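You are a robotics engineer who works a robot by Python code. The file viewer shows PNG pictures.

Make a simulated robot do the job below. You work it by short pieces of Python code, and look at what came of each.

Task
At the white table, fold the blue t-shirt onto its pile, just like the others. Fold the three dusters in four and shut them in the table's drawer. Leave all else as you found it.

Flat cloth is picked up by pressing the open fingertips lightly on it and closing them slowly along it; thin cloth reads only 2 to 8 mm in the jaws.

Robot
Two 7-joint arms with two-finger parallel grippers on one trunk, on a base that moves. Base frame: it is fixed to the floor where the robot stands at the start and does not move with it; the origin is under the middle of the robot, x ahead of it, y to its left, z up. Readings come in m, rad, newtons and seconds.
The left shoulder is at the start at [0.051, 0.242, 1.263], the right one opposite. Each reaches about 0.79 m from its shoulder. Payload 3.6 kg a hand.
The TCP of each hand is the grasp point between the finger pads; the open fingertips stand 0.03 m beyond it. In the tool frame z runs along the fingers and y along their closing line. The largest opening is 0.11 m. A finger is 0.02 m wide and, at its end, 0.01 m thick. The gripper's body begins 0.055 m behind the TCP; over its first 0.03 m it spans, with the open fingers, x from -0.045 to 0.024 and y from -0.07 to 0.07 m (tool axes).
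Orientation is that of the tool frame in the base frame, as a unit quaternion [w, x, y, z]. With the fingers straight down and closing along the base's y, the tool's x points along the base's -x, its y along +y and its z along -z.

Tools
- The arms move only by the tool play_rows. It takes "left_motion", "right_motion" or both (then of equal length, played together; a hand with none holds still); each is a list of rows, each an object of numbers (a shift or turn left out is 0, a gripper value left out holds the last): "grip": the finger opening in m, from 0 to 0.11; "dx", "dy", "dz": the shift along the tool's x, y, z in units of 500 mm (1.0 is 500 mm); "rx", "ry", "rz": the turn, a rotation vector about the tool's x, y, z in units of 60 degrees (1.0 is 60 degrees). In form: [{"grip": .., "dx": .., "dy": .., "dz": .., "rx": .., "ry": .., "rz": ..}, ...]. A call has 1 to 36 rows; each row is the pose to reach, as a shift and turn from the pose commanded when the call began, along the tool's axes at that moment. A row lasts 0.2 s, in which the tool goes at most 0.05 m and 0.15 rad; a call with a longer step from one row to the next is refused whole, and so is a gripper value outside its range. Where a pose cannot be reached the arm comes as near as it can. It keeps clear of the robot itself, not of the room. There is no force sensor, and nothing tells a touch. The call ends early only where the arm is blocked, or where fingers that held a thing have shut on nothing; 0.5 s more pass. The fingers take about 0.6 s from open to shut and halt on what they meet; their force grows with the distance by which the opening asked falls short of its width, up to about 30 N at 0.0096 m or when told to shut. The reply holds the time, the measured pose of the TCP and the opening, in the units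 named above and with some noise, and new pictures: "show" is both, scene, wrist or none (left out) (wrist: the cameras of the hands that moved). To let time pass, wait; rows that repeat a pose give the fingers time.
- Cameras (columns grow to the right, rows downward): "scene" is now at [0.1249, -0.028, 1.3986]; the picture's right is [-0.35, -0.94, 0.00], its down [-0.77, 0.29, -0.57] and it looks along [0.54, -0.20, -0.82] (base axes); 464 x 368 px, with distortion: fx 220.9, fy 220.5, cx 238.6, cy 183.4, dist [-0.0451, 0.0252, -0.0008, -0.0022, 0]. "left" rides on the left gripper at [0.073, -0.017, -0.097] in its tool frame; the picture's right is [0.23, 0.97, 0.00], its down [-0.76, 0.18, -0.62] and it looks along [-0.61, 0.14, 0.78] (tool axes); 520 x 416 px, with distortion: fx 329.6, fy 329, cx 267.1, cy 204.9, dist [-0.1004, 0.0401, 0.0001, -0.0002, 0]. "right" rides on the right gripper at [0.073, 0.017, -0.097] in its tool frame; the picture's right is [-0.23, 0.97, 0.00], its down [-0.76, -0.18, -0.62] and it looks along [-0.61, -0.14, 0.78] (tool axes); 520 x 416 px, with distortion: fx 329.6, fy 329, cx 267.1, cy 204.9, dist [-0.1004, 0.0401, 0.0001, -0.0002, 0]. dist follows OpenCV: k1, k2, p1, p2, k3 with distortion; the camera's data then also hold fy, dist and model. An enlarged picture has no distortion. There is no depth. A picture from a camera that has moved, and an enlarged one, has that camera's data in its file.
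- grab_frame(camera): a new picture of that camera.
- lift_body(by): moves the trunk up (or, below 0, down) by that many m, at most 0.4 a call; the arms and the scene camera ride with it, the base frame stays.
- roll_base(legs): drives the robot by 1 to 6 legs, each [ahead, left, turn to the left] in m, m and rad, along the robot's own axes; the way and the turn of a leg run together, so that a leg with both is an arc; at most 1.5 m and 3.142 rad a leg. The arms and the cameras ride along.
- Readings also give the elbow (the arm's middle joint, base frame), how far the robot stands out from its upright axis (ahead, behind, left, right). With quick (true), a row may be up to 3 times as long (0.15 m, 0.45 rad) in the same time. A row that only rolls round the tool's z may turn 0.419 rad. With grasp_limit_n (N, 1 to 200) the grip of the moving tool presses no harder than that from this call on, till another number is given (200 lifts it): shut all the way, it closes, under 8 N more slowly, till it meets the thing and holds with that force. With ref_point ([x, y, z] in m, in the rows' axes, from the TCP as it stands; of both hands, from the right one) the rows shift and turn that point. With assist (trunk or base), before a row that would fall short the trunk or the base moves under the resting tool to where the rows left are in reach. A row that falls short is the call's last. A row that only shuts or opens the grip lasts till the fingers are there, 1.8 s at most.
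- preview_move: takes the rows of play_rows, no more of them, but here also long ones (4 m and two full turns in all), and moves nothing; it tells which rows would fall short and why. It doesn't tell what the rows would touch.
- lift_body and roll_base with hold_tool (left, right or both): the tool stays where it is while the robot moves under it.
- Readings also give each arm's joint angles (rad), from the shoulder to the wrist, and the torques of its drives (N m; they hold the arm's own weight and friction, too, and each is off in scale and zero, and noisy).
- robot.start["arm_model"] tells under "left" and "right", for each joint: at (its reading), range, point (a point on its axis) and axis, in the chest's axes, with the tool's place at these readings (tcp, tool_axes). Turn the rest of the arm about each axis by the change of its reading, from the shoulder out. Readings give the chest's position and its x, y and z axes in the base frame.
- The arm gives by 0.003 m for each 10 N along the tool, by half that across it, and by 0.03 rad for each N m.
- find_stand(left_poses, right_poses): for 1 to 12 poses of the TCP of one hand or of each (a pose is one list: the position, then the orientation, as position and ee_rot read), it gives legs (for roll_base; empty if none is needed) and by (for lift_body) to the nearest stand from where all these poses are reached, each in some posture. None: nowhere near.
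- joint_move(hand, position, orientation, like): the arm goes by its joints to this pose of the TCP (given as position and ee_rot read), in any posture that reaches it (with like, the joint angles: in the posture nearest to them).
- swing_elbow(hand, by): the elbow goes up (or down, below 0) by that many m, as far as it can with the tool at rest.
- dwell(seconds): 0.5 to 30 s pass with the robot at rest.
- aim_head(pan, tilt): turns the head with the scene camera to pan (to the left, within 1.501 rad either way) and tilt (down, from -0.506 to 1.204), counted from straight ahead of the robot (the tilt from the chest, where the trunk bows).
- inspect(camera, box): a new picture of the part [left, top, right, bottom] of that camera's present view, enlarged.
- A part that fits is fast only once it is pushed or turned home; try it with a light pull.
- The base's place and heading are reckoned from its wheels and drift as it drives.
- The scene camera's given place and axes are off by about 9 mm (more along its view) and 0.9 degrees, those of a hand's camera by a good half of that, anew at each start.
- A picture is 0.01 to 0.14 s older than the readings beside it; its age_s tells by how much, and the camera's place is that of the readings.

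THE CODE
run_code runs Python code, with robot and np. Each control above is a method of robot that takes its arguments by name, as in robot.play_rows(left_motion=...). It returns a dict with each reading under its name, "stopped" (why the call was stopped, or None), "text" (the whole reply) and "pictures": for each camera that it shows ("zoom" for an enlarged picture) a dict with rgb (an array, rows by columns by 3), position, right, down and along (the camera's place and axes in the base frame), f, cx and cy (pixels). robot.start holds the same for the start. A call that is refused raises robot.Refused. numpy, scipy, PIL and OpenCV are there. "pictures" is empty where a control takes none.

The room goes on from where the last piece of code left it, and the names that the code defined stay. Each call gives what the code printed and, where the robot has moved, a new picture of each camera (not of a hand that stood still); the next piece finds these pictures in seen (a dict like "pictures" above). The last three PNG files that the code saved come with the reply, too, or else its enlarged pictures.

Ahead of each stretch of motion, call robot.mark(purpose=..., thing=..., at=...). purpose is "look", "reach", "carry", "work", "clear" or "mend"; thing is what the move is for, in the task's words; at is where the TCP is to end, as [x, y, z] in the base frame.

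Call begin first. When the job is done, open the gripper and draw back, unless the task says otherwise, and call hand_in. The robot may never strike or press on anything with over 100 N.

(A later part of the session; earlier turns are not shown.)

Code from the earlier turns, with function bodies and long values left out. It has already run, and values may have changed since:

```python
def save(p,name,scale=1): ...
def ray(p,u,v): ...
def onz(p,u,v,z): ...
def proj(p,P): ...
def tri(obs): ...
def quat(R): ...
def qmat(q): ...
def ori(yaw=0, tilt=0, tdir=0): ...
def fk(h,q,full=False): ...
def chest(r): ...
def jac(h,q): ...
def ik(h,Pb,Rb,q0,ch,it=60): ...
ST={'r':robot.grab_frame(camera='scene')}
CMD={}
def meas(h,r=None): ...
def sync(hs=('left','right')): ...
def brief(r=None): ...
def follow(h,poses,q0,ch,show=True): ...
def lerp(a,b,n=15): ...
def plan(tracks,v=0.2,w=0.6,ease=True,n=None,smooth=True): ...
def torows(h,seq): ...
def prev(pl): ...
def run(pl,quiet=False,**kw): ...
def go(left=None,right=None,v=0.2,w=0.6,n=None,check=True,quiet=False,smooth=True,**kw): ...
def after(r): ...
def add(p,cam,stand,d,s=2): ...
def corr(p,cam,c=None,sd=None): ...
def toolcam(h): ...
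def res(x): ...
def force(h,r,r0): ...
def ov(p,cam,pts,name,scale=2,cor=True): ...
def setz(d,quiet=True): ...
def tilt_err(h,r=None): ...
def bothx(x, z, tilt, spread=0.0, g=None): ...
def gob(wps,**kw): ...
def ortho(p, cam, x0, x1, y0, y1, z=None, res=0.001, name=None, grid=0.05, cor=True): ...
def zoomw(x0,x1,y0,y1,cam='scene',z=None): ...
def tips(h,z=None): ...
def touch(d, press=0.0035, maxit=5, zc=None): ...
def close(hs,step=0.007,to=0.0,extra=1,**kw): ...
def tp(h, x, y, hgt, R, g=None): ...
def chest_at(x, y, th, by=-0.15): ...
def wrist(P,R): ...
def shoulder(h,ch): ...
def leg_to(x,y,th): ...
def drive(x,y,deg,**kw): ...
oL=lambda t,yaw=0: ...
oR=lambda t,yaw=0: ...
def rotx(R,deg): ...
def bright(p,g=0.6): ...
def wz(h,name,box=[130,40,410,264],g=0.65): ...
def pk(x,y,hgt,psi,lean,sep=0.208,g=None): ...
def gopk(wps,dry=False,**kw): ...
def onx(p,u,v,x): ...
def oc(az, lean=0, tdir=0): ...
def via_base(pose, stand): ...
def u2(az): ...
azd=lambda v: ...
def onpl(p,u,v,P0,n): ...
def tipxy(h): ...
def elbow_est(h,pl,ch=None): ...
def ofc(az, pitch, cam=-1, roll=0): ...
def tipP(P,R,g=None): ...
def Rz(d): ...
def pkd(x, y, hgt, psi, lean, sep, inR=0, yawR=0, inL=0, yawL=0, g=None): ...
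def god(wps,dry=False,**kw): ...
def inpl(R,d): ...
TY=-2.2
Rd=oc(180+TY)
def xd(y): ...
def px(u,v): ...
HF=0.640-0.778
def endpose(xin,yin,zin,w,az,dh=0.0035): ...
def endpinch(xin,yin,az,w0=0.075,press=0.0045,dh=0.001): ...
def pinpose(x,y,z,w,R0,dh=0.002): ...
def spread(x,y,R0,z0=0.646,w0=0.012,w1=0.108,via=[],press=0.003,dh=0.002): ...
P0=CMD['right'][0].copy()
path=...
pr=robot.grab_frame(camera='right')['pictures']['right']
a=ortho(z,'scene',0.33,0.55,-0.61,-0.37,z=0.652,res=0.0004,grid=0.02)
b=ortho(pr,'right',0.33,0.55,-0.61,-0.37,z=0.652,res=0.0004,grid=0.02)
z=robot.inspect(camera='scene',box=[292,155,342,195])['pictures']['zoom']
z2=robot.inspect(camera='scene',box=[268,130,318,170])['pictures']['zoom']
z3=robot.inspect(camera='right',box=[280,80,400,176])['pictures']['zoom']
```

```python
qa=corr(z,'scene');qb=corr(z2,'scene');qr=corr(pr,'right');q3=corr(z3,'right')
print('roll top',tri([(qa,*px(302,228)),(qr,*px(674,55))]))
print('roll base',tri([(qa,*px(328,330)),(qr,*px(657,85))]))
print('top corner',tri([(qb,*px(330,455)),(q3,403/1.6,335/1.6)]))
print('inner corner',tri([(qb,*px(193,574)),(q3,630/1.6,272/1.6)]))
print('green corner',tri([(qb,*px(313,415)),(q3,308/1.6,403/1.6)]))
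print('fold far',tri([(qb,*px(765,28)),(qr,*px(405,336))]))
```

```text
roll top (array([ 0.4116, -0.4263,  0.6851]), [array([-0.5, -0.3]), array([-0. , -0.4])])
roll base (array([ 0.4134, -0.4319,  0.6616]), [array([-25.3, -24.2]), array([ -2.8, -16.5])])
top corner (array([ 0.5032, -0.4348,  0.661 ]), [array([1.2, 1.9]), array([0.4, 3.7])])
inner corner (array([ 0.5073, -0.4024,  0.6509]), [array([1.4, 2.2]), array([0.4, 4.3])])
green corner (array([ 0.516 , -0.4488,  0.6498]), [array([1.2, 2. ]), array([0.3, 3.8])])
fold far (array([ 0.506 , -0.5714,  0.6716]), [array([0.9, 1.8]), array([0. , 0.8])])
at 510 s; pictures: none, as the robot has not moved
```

```python
robot.mark(purpose='work',thing='pink duster',at=[0.385,-0.45,0.70])
Rn=oc(178,12,178)
def tz(x,y,z,R,g): return tipP([x,y,z],R,g)
path=[tz(0.448,-0.455,0.72,Rn,0.02),tz(0.446,-0.452,0.673,Rn,0.02),tz(0.425,-0.451,0.669,Rn,0.02),tz(0.378,-0.449,0.667,Rn,0.02)]
r=go(right=path,v=0.09,quiet=True)
r=go(right=[tz(0.376,-0.449,0.70,Rn,0.02),tz(0.385,-0.445,0.80,oc(178,6,178),0.03)],v=0.14)
z=robot.inspect(camera='scene',box=[260,120,360,200])['pictures']['zoom'];save(bright(z,0.7),'z1.png',2)
pr=robot.grab_frame(camera='right')['pictures']['right'];save(bright(pr,0.75),'r.png',2)
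a=ortho(z,'scene',0.33,0.55,-0.61,-0.37,z=0.658,res=0.0004,grid=0.02);b=ortho(pr,'right',0.33,0.55,-0.61,-0.37,z=0.658,res=0.0004,grid=0.02)
save(np.hstack([a,b]),'o.png')
```

```text
t 515.1 stopped None base [0.1058, 0.0772, -0.04] chest [0.1835, 0.0748, 1.119] bow 12.4 out [0.54, 0.31, 0.52, 0.61]
  left [0.5933, 0.2739, 1.0046] w 0.029 q [ 1.73  0.81 -1.23  1.92  2.52 -2.37  0.5 ] elb [0.4551, 0.5139, 1.1111] err [-0.2  0.3  0. ]
  right [0.3875, -0.4446, 0.8304] w 0.0304 q [ 1.31  1.8  -1.51  2.05  1.94 -1.5   0.7 ] elb [0.1441, -0.4761, 1.136] err [-0.6  0.5  0.6]
at 515 s; pictures: scene, right, z1.png, r.png, o.png
```

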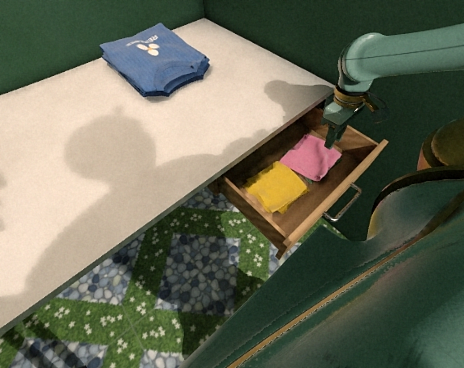

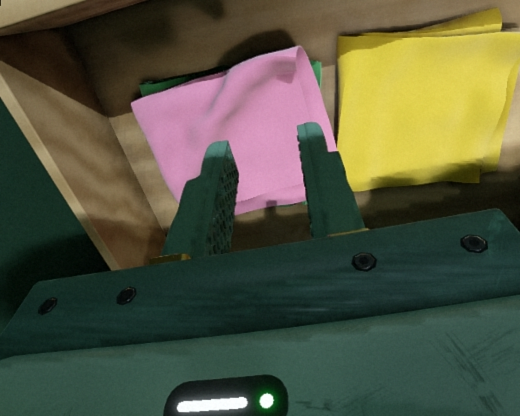

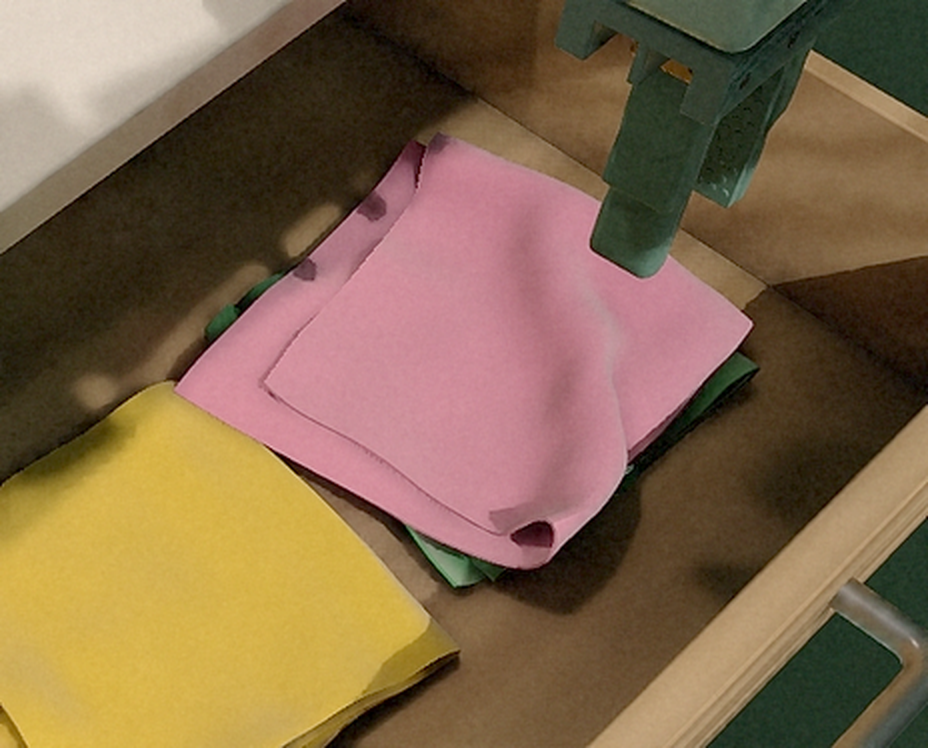

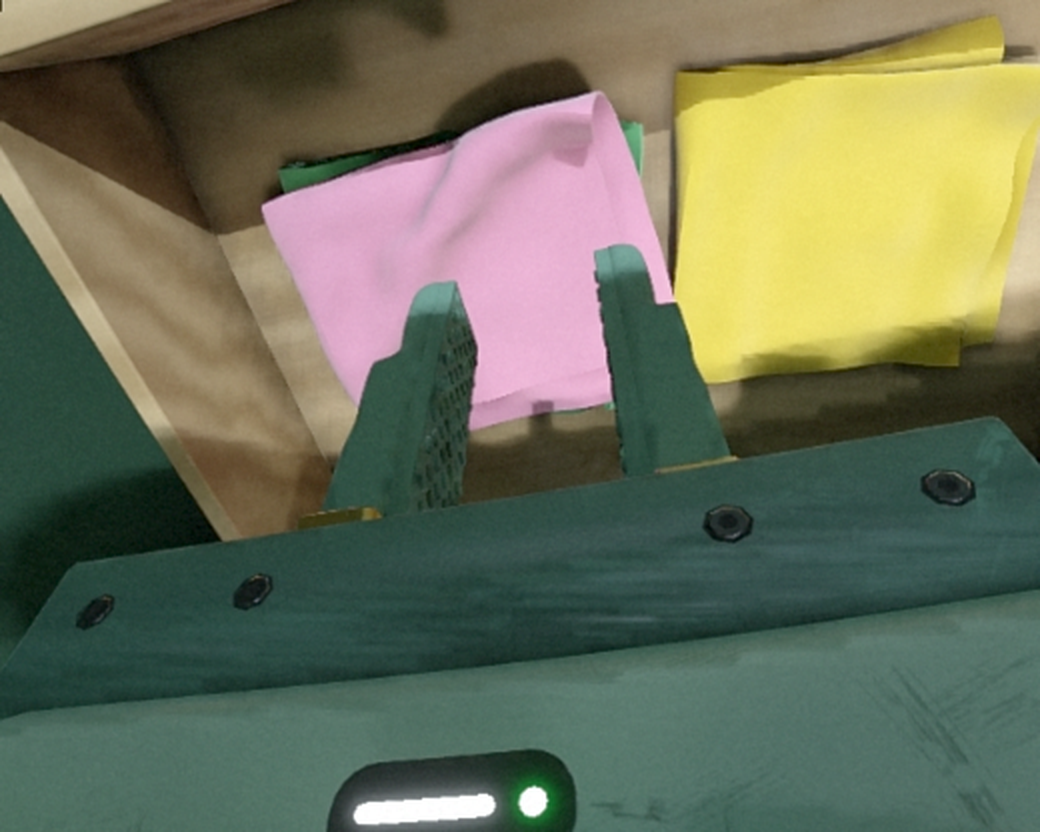

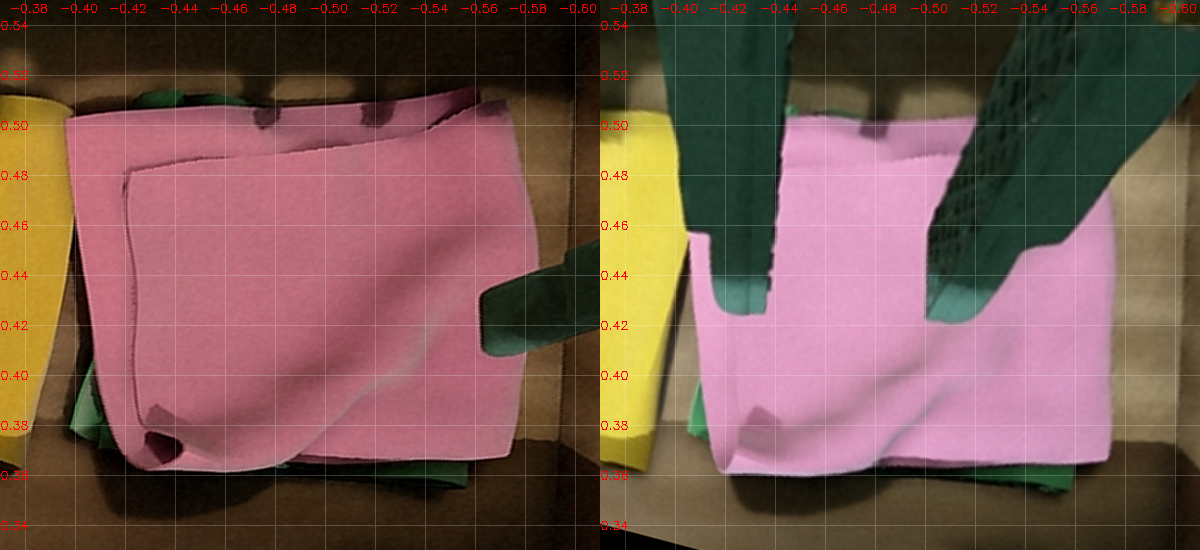

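```python
zf=robot.inspect(camera='scene',box=[260,125,410,265])['pictures']['zoom'];save(bright(zf,0.7),'z1.png',2)
ortho(zf,'scene',0.2,0.6,-0.68,-0.1,z=0.753,res=0.0006,grid=0.02,name='o.png');
u=np.array([np.cos(np.radians(TY)),np.sin(np.radians(TY)),0])
Rq=oc(180+TY,42,TY)
F0=np.array([0.288,-0.395,0.718])
path=[tz(0.30,-0.42,0.80,oc(178,15,0),0.0),tz(0.258,-0.398,0.77,oc(178,35,TY),0.0),tipP(F0-u*0.025,Rq,0.0),tipP(F0+u*0.1,Rq,0.0),tipP(F0+u*0.262,Rq,0.0)]
pl=plan({'right':path},v=0.12);print(prev(pl));print(np.round(elbow_est('right',pl),2))
```

```text
right hand would fall short: row 18, 19, 20, 21, 22, 23, 24 (row 18: joint 2, 3 at its end (1 is at the shoulder); short by 0.023 m and 0.0 rad; another posture of the arm reaches the last pose; with assist the robot looks for a place from which the rows are in reach)
[-0.47 -0.47 -0.45 -0.44 -0.43 -0.43 -0.44 -0.46 -0.47 -0.48 -0.48 -0.48
 -0.48 -0.48 -0.48 -0.48 -0.48 -0.48 -0.48 -0.48 -0.48 -0.48 -0.48 -0.48]
at 515 s; pictures: scene, z1.png, o.png
```

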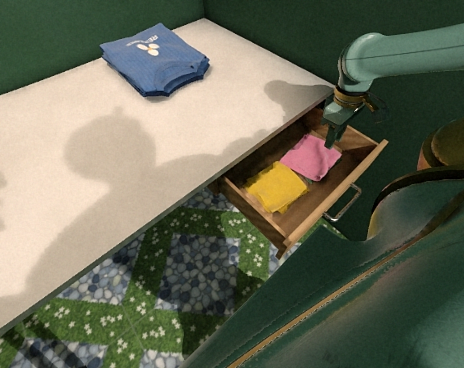

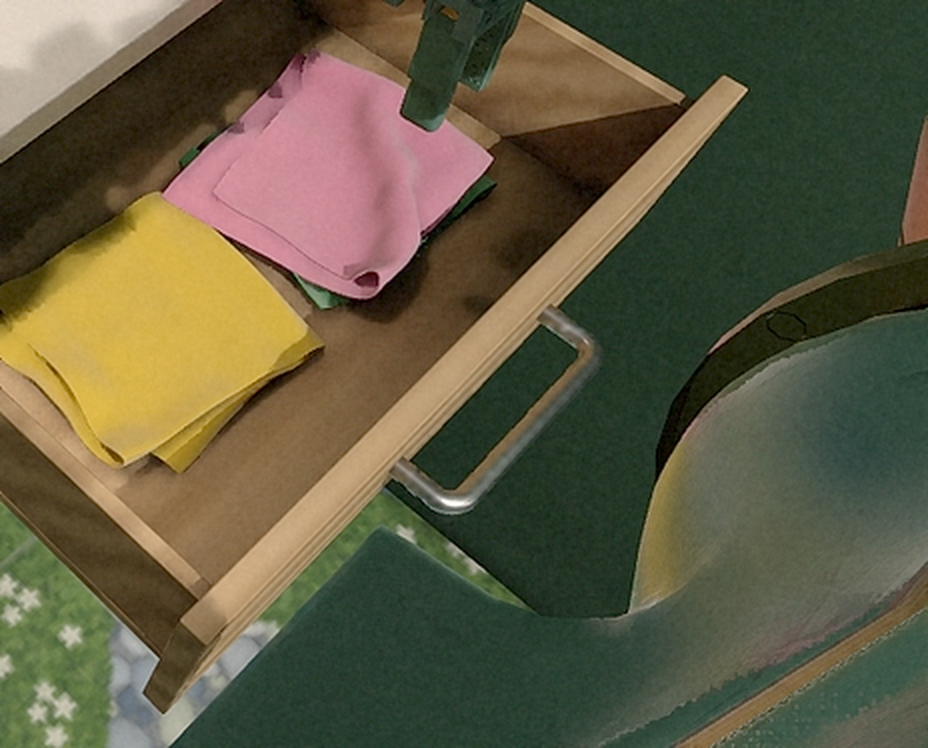

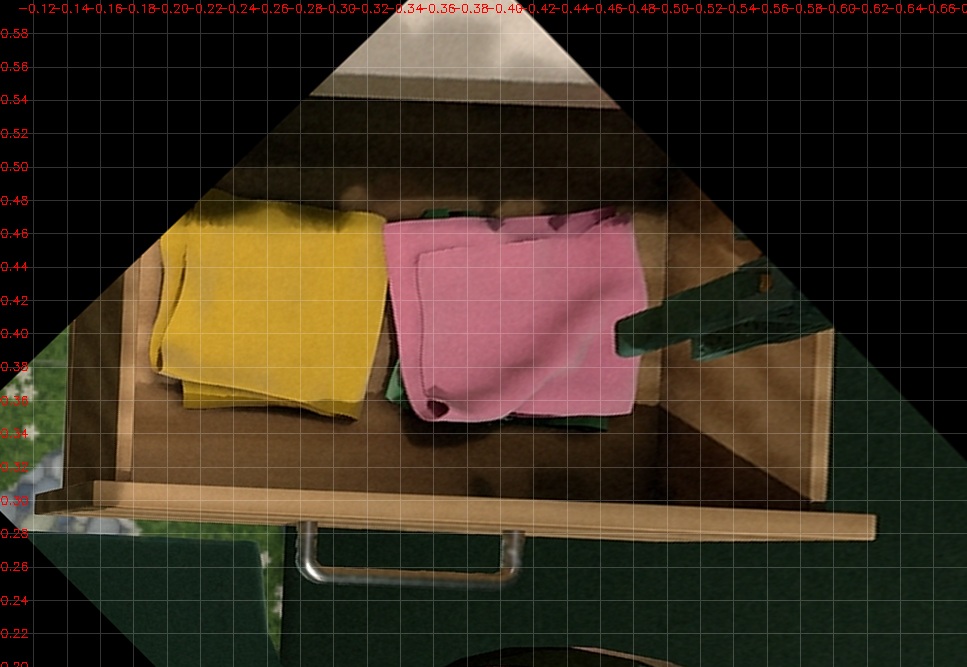

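```python
F0=np.array([0.287,-0.40,0.722])
for l0,l1,l2 in [(10,22,36),(15,28,40),(8,15,32)]:
    path=[tz(0.32,-0.43,0.80,oc(178,2,0),0.0),tz(0.262,-0.405,0.785,oc(178,l0,TY),0.0),tipP(F0-u*0.024,oc(178,l0,TY),0.0),tipP(F0+u*0.1,oc(178,l1,TY),0.0),tipP(F0+u*0.2,oc(178,l2,TY),0.0),tipP(F0+u*0.262,oc(178,l2,TY),0.0)]
    pl=plan({'right':path},v=0.12);print(l0,l1,l2,prev(pl));print(np.round(elbow_est('right',pl),2).min())
```

```text
10 22 36 every row is in reach
-0.48
15 28 40 every row is in reach
-0.48
8 15 32 every row is in reach
-0.48
at 515 s; pictures: scene
```

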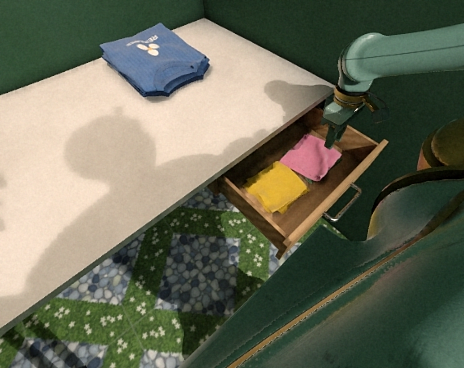

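```python
robot.mark(purpose='reach',thing="table's drawer",at=[0.26,-0.40,0.75])
path=[tz(0.32,-0.43,0.80,oc(178,3,0),0.01),tz(0.262,-0.405,0.785,oc(178,15,TY),0.0),tipP(F0-u*0.024,oc(178,15,TY),0.0)]
r=go(right=path,v=0.14)
r_free=r
pr=robot.grab_frame(camera='right')['pictures']['right'];save(bright(pr,0.75),'r0.png',1.5)
robot.mark(purpose='work',thing="table's drawer",at=[0.518,-0.41,0.745])
path=[tipP(F0+u*0.0,oc(178,17,TY),0.0),tipP(F0+u*0.1,oc(178,28,TY),0.0),tipP(F0+u*0.19,oc(178,40,TY),0.0),tipP(F0+u*0.232,oc(178,40,TY),0.0)]
r=go(right=path,v=0.075)
print('tip',np.round(tipxy('right'),4))
zf=robot.inspect(camera='scene',box=[190,70,370,230])['pictures']['zoom'];save(bright(zf,0.6),'z1.png',2)
pr=robot.grab_frame(camera='right')['pictures']['right'];save(bright(pr,0.75),'r.png',2)
```

```text
t 517.4 stopped None base [0.1058, 0.0772, -0.04] chest [0.1839, 0.0748, 1.1181] bow 12.5 out [0.54, 0.31, 0.52, 0.56]
  left [0.5933, 0.2739, 1.0047] w 0.029 q [ 1.73  0.81 -1.23  1.92  2.52 -2.37  0.5 ] elb [0.455, 0.514, 1.11] err [-0.2  0.3  0.1]
  right [0.255, -0.3985, 0.7511] w 0.0 q [ 1.56  2.27 -2.29  2.33  1.04 -0.7   0.49] elb [-0.0011, -0.412, 1.1382] err [-0.3  0.3  0.1]
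t 521.5 stopped None base [0.1058, 0.0772, -0.04] chest [0.183, 0.0745, 1.1188] bow 12.4 out [0.53, 0.31, 0.52, 0.62]
  left [0.5928, 0.2737, 1.0048] w 0.029 q [ 1.73  0.81 -1.23  1.92  2.52 -2.37  0.5 ] elb [0.455, 0.514, 1.11] err [-0.7  0.1  0.2]
  right [0.4955, -0.4089, 0.7434] w 0.0 q [ 1.88  1.64 -2.49  2.    0.29 -0.47  1.48] elb [0.1811, -0.4802, 1.091] err [-4.1 -0.7 -1.6]
tip [ 0.5144 -0.4097  0.7201]
at 522 s; pictures: scene, right, r0.png, z1.png, r.png
```

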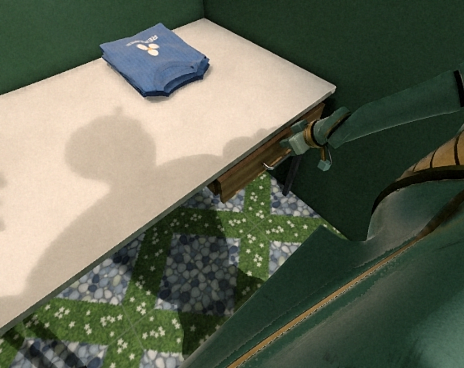

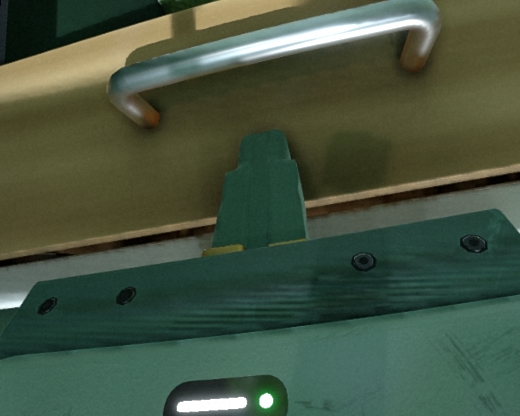

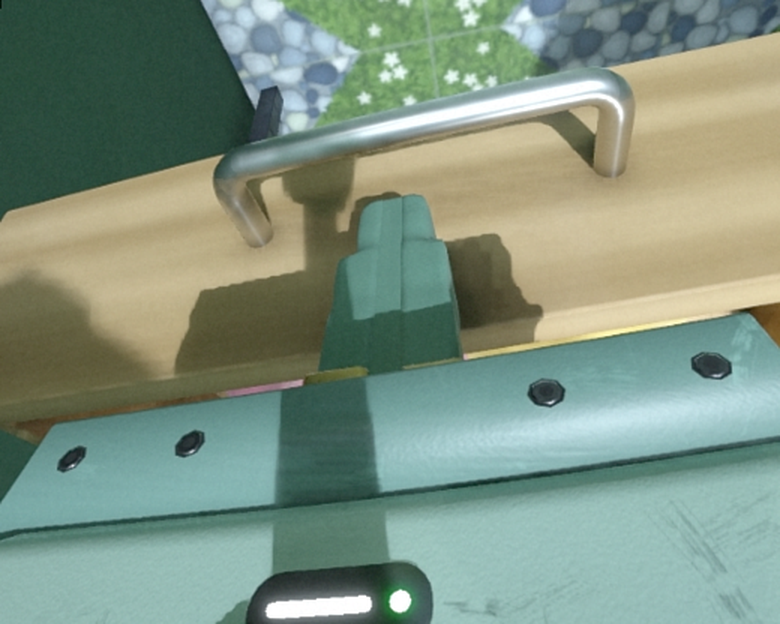

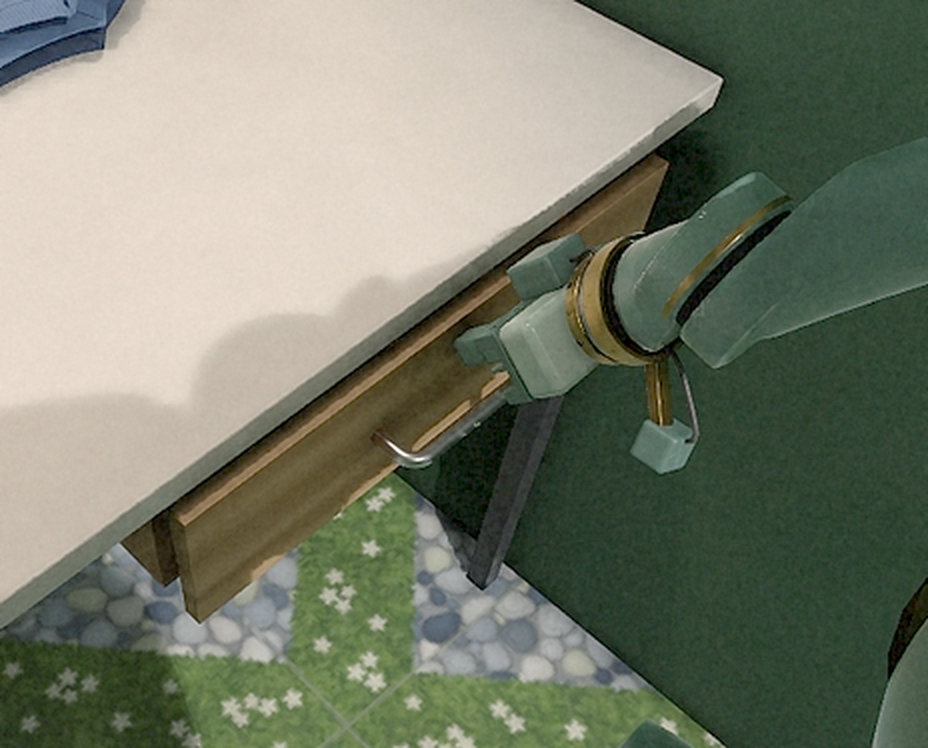

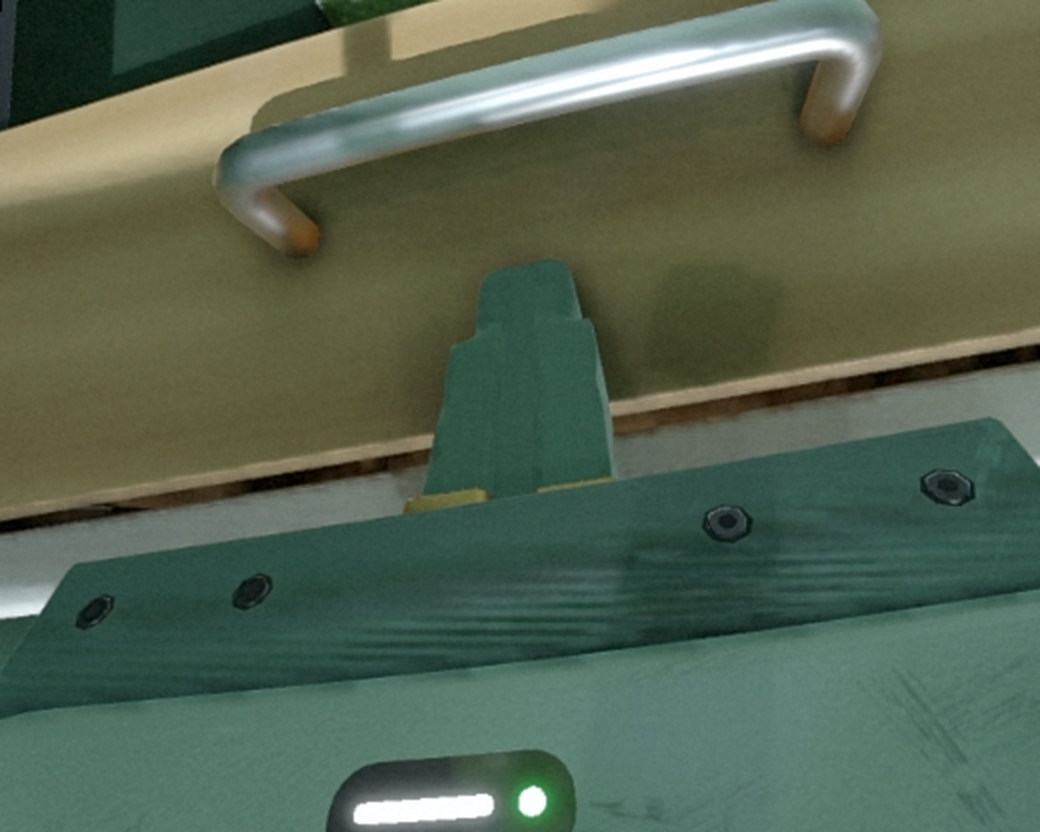

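```python
Rq=oc(178,40,TY);s=0.232+0.017
r=go(right=[tipP(F0+u*s,Rq,0.0)],v=0.04,quiet=True)
def rep():
    e=(CMD['right'][0]-meas('right')[0])@u;t=tipxy('right');print('cmd',round(s,4),'tip',np.round(t,4),'lag',round(e,4),'chest',ST['r']['chest position'],'base',ST['r']['robot x, y, heading'],ST['r']['stopped']);return e
e=rep()
for i in range(7):
    if e>0.0075 or ST['r']['stopped']: break
    s+=0.004
    r=run({'right':[tipP(F0+u*s,Rq,0.0)]},quiet=True);e=rep()
zf=robot.inspect(camera='scene',box=[190,70,370,230])['pictures']['zoom'];save(bright(zf,0.6),'z1.png',2)
zg=robot.inspect(camera='scene',box=[200,160,260,210])['pictures']['zoom'];save(bright(zg,0.5),'z2.png',1.5)
```

```text
cmd 0.249 tip [ 0.531  -0.4101  0.7202] lag 0.0045 chest [0.1829, 0.0746, 1.1189] base [0.1058, 0.0772, -0.04] None
cmd 0.253 tip [ 0.5341 -0.4101  0.7202] lag 0.0053 chest [0.183, 0.0744, 1.1188] base [0.1058, 0.0772, -0.04] None
cmd 0.257 tip [ 0.5341 -0.4101  0.7203] lag 0.0092 chest [0.1818, 0.0747, 1.1188] base [0.1056, 0.0772, -0.042] None
at 524 s; pictures: scene, right, z1.png, z2.png
```

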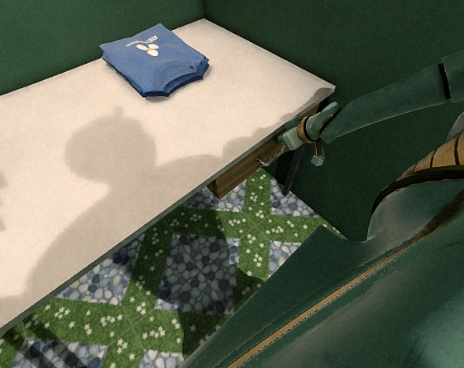

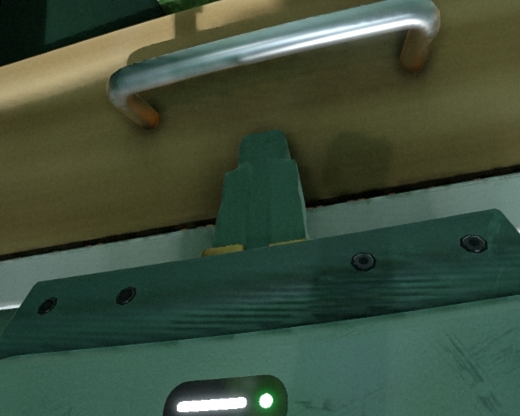

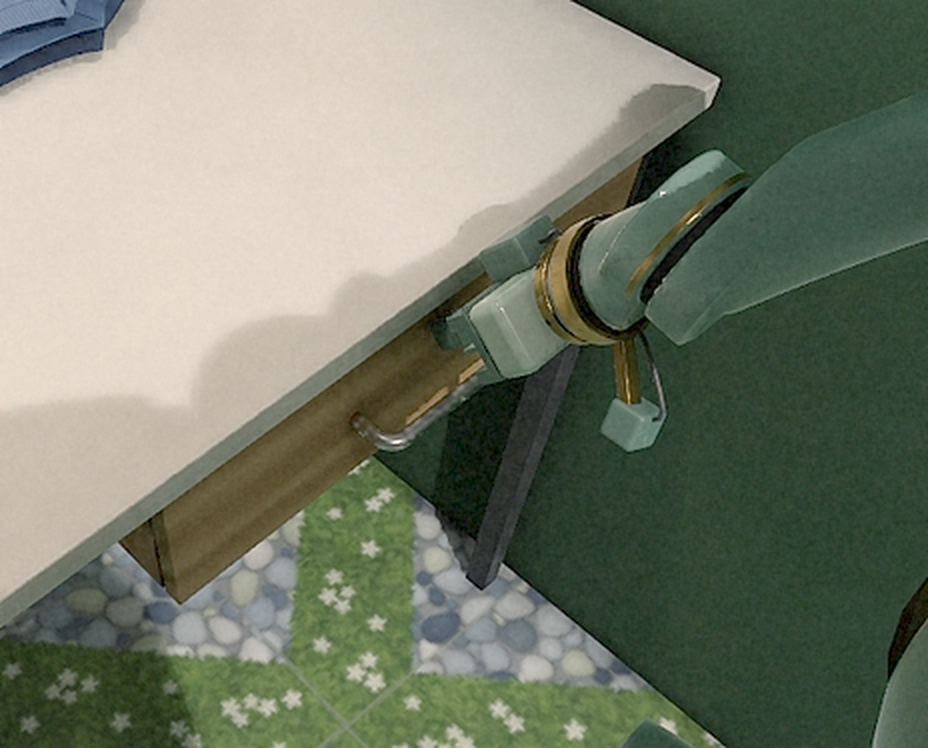

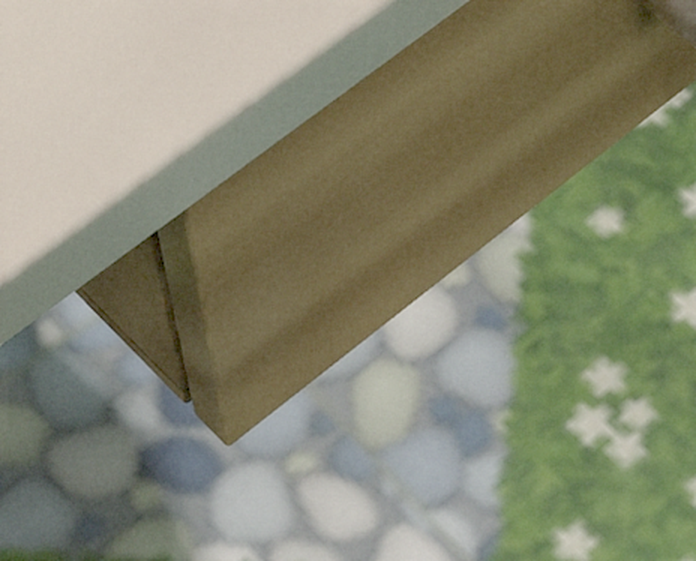

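```python
robot.mark(purpose='clear',thing="table's drawer",at=[0.40,-0.40,0.89])
path=[tz(0.495,-0.408,0.73,oc(178,38,TY),0.005),tz(0.44,-0.405,0.785,oc(178,25,TY),0.04),tz(0.405,-0.40,0.86,oc(178,10,TY),0.07)]
r=go(right=path,v=0.13)
ps=robot.grab_frame(camera='scene')['pictures']['scene'];save(bright(ps,0.8),'s.png',2)
zs=robot.inspect(camera='scene',box=[90,10,220,114])['pictures']['zoom'];save(bright(zs,0.7),'z1.png',2)
zf=robot.inspect(camera='scene',box=[190,70,370,230])['pictures']['zoom'];save(bright(zf,0.6),'z2.png',2)
pr=robot.grab_frame(camera='right')['pictures']['right']
```

```text
t 526.5 stopped None base [0.1058, 0.0772, -0.04] chest [0.1838, 0.0748, 1.1187] bow 12.4 out [0.54, 0.31, 0.52, 0.6]
  left [0.5933, 0.274, 1.0044] w 0.029 q [ 1.73  0.81 -1.23  1.92  2.52 -2.37  0.5 ] elb [0.455, 0.514, 1.11] err [-0.2  0.4 -0.2]
  right [0.3993, -0.3991, 0.89] w 0.0699 q [ 1.34  1.98 -1.4   2.33  1.83 -1.32  0.76] elb [0.096, -0.462, 1.1611] err [-0.5  0.7  0.5]
at 526 s; pictures: scene, right, s.png, z1.png, z2.png
```

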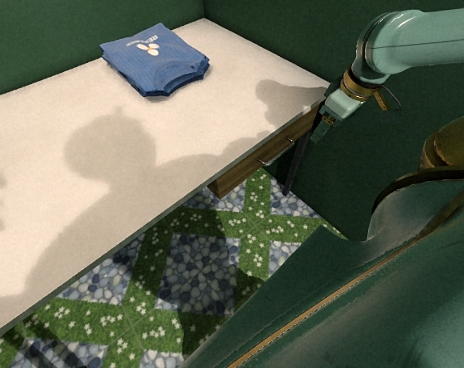

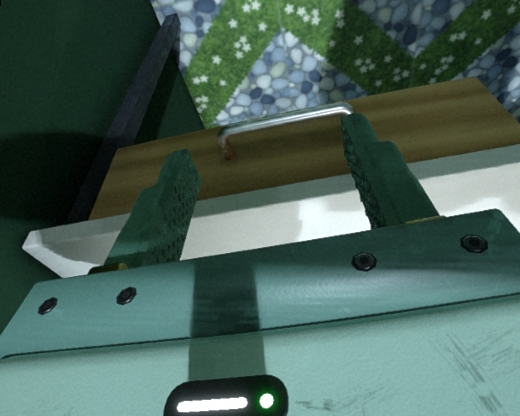

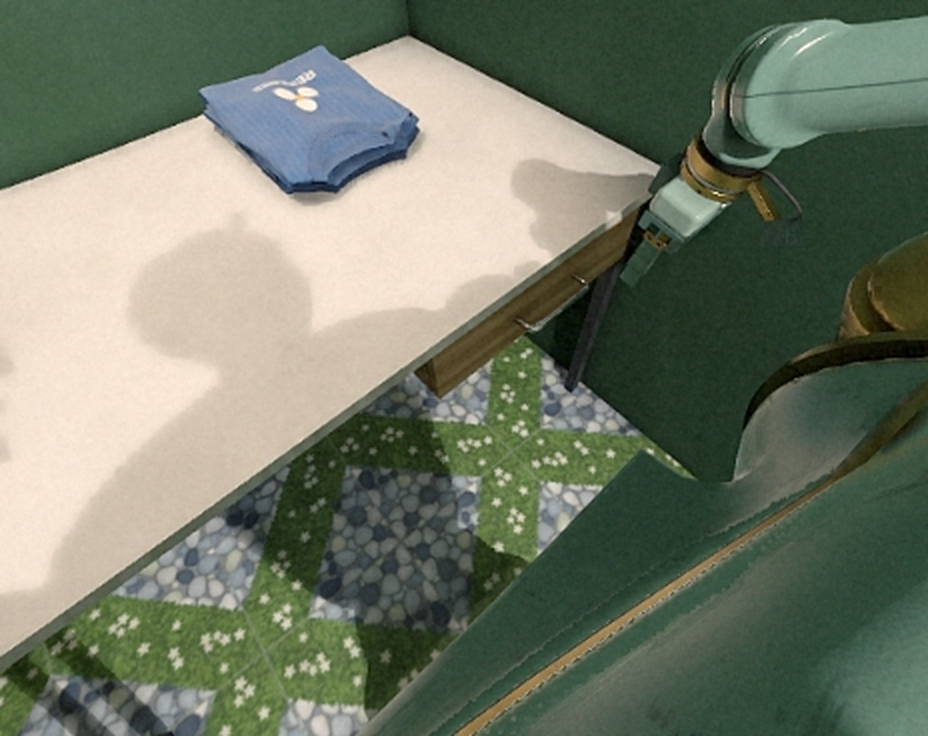

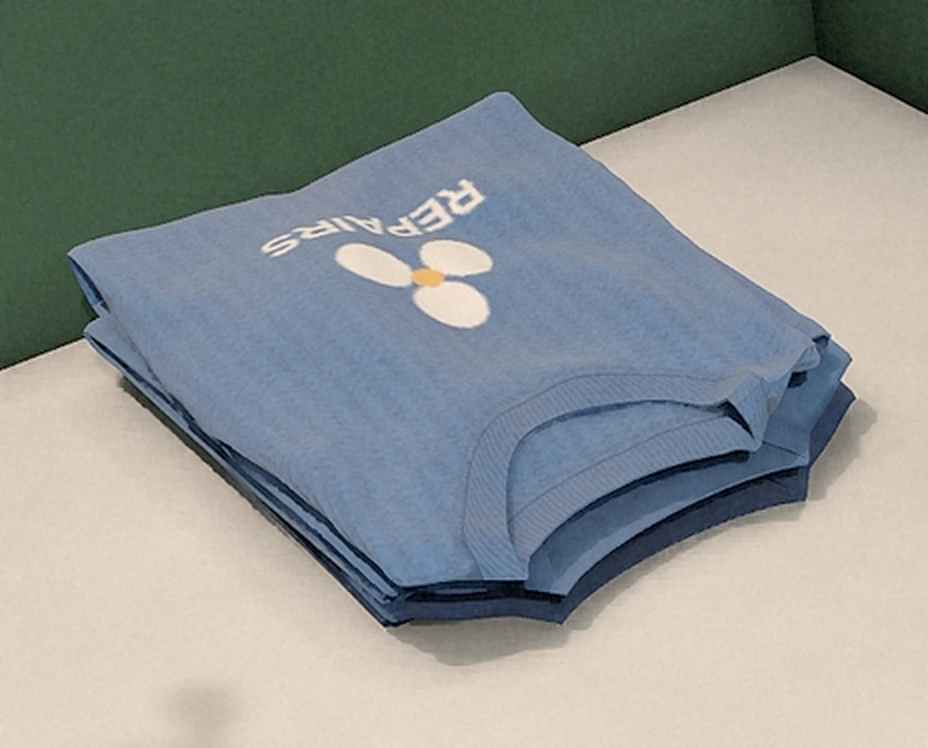

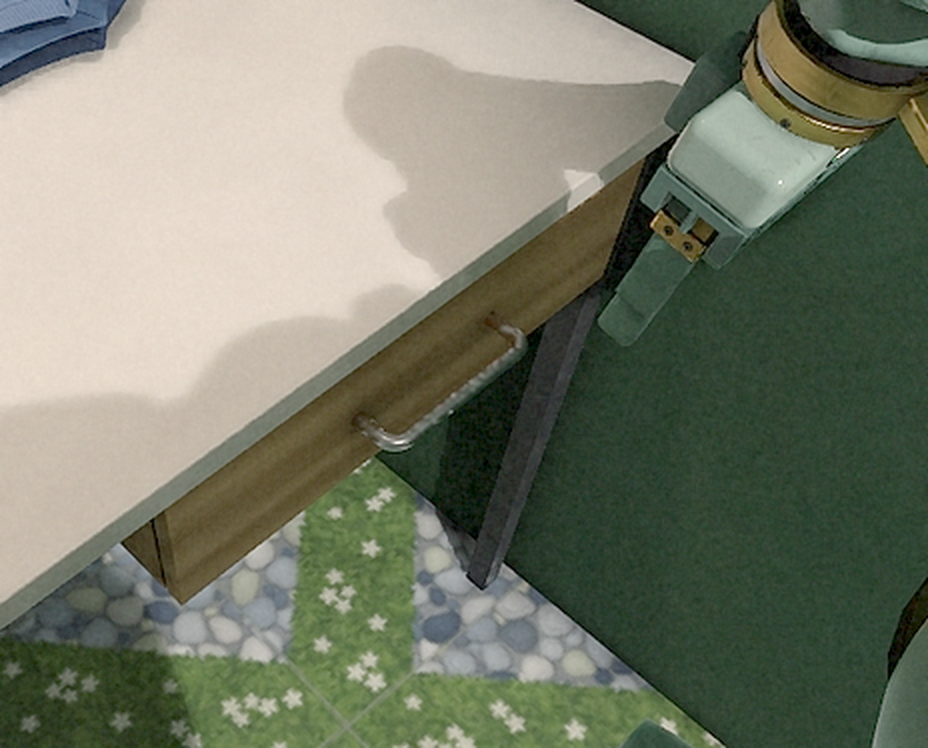

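```python
qf=corr(zf,'scene');qr=corr(pr,'right')
print('right post foot',tri([(qf,*px(492,320)),(qr,229,155)]))
print('bar (hand, z=.686)',[np.round(onz(qr,*a,0.686),4) for a in [(240,126),(285,117),(330,109)]])
print('bar (scene)',np.round(onz(qf,*px(462,394),0.686),4))
print('table edge (hand)',[np.round(onz(qr,*a,0.778),4) for a in [(200,216),(340,193)]])
zl=robot.grab_frame(camera='left')['pictures']['left'];save(bright(zl,0.85),'l.png',1.5)
```

```text
right post foot (array([ 0.5371, -0.4773,  0.6839]), [array([0.2, 0.7]), array([-0.1,  1. ])])
bar (hand, z=.686) [array([ 0.5002, -0.4511,  0.686 ]), array([ 0.5027, -0.4028,  0.686 ]), array([ 0.5059, -0.3563,  0.686 ])]
bar (scene) [ 0.5077 -0.405   0.686 ]
table edge (hand) [array([ 0.5264, -0.4968,  0.778 ]), array([ 0.5329, -0.3649,  0.778 ])]
at 526 s; pictures: l.png
```

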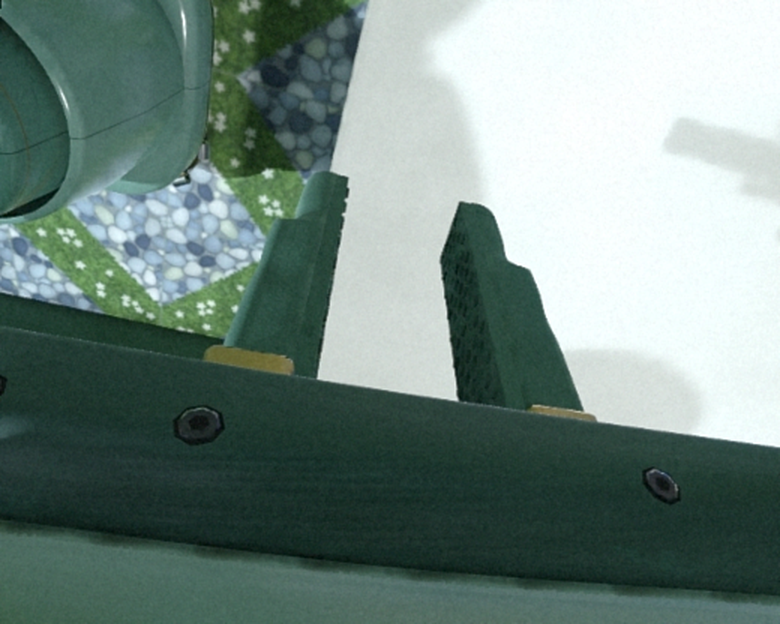

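Request:
hand_in()

```text
Handed in.
```

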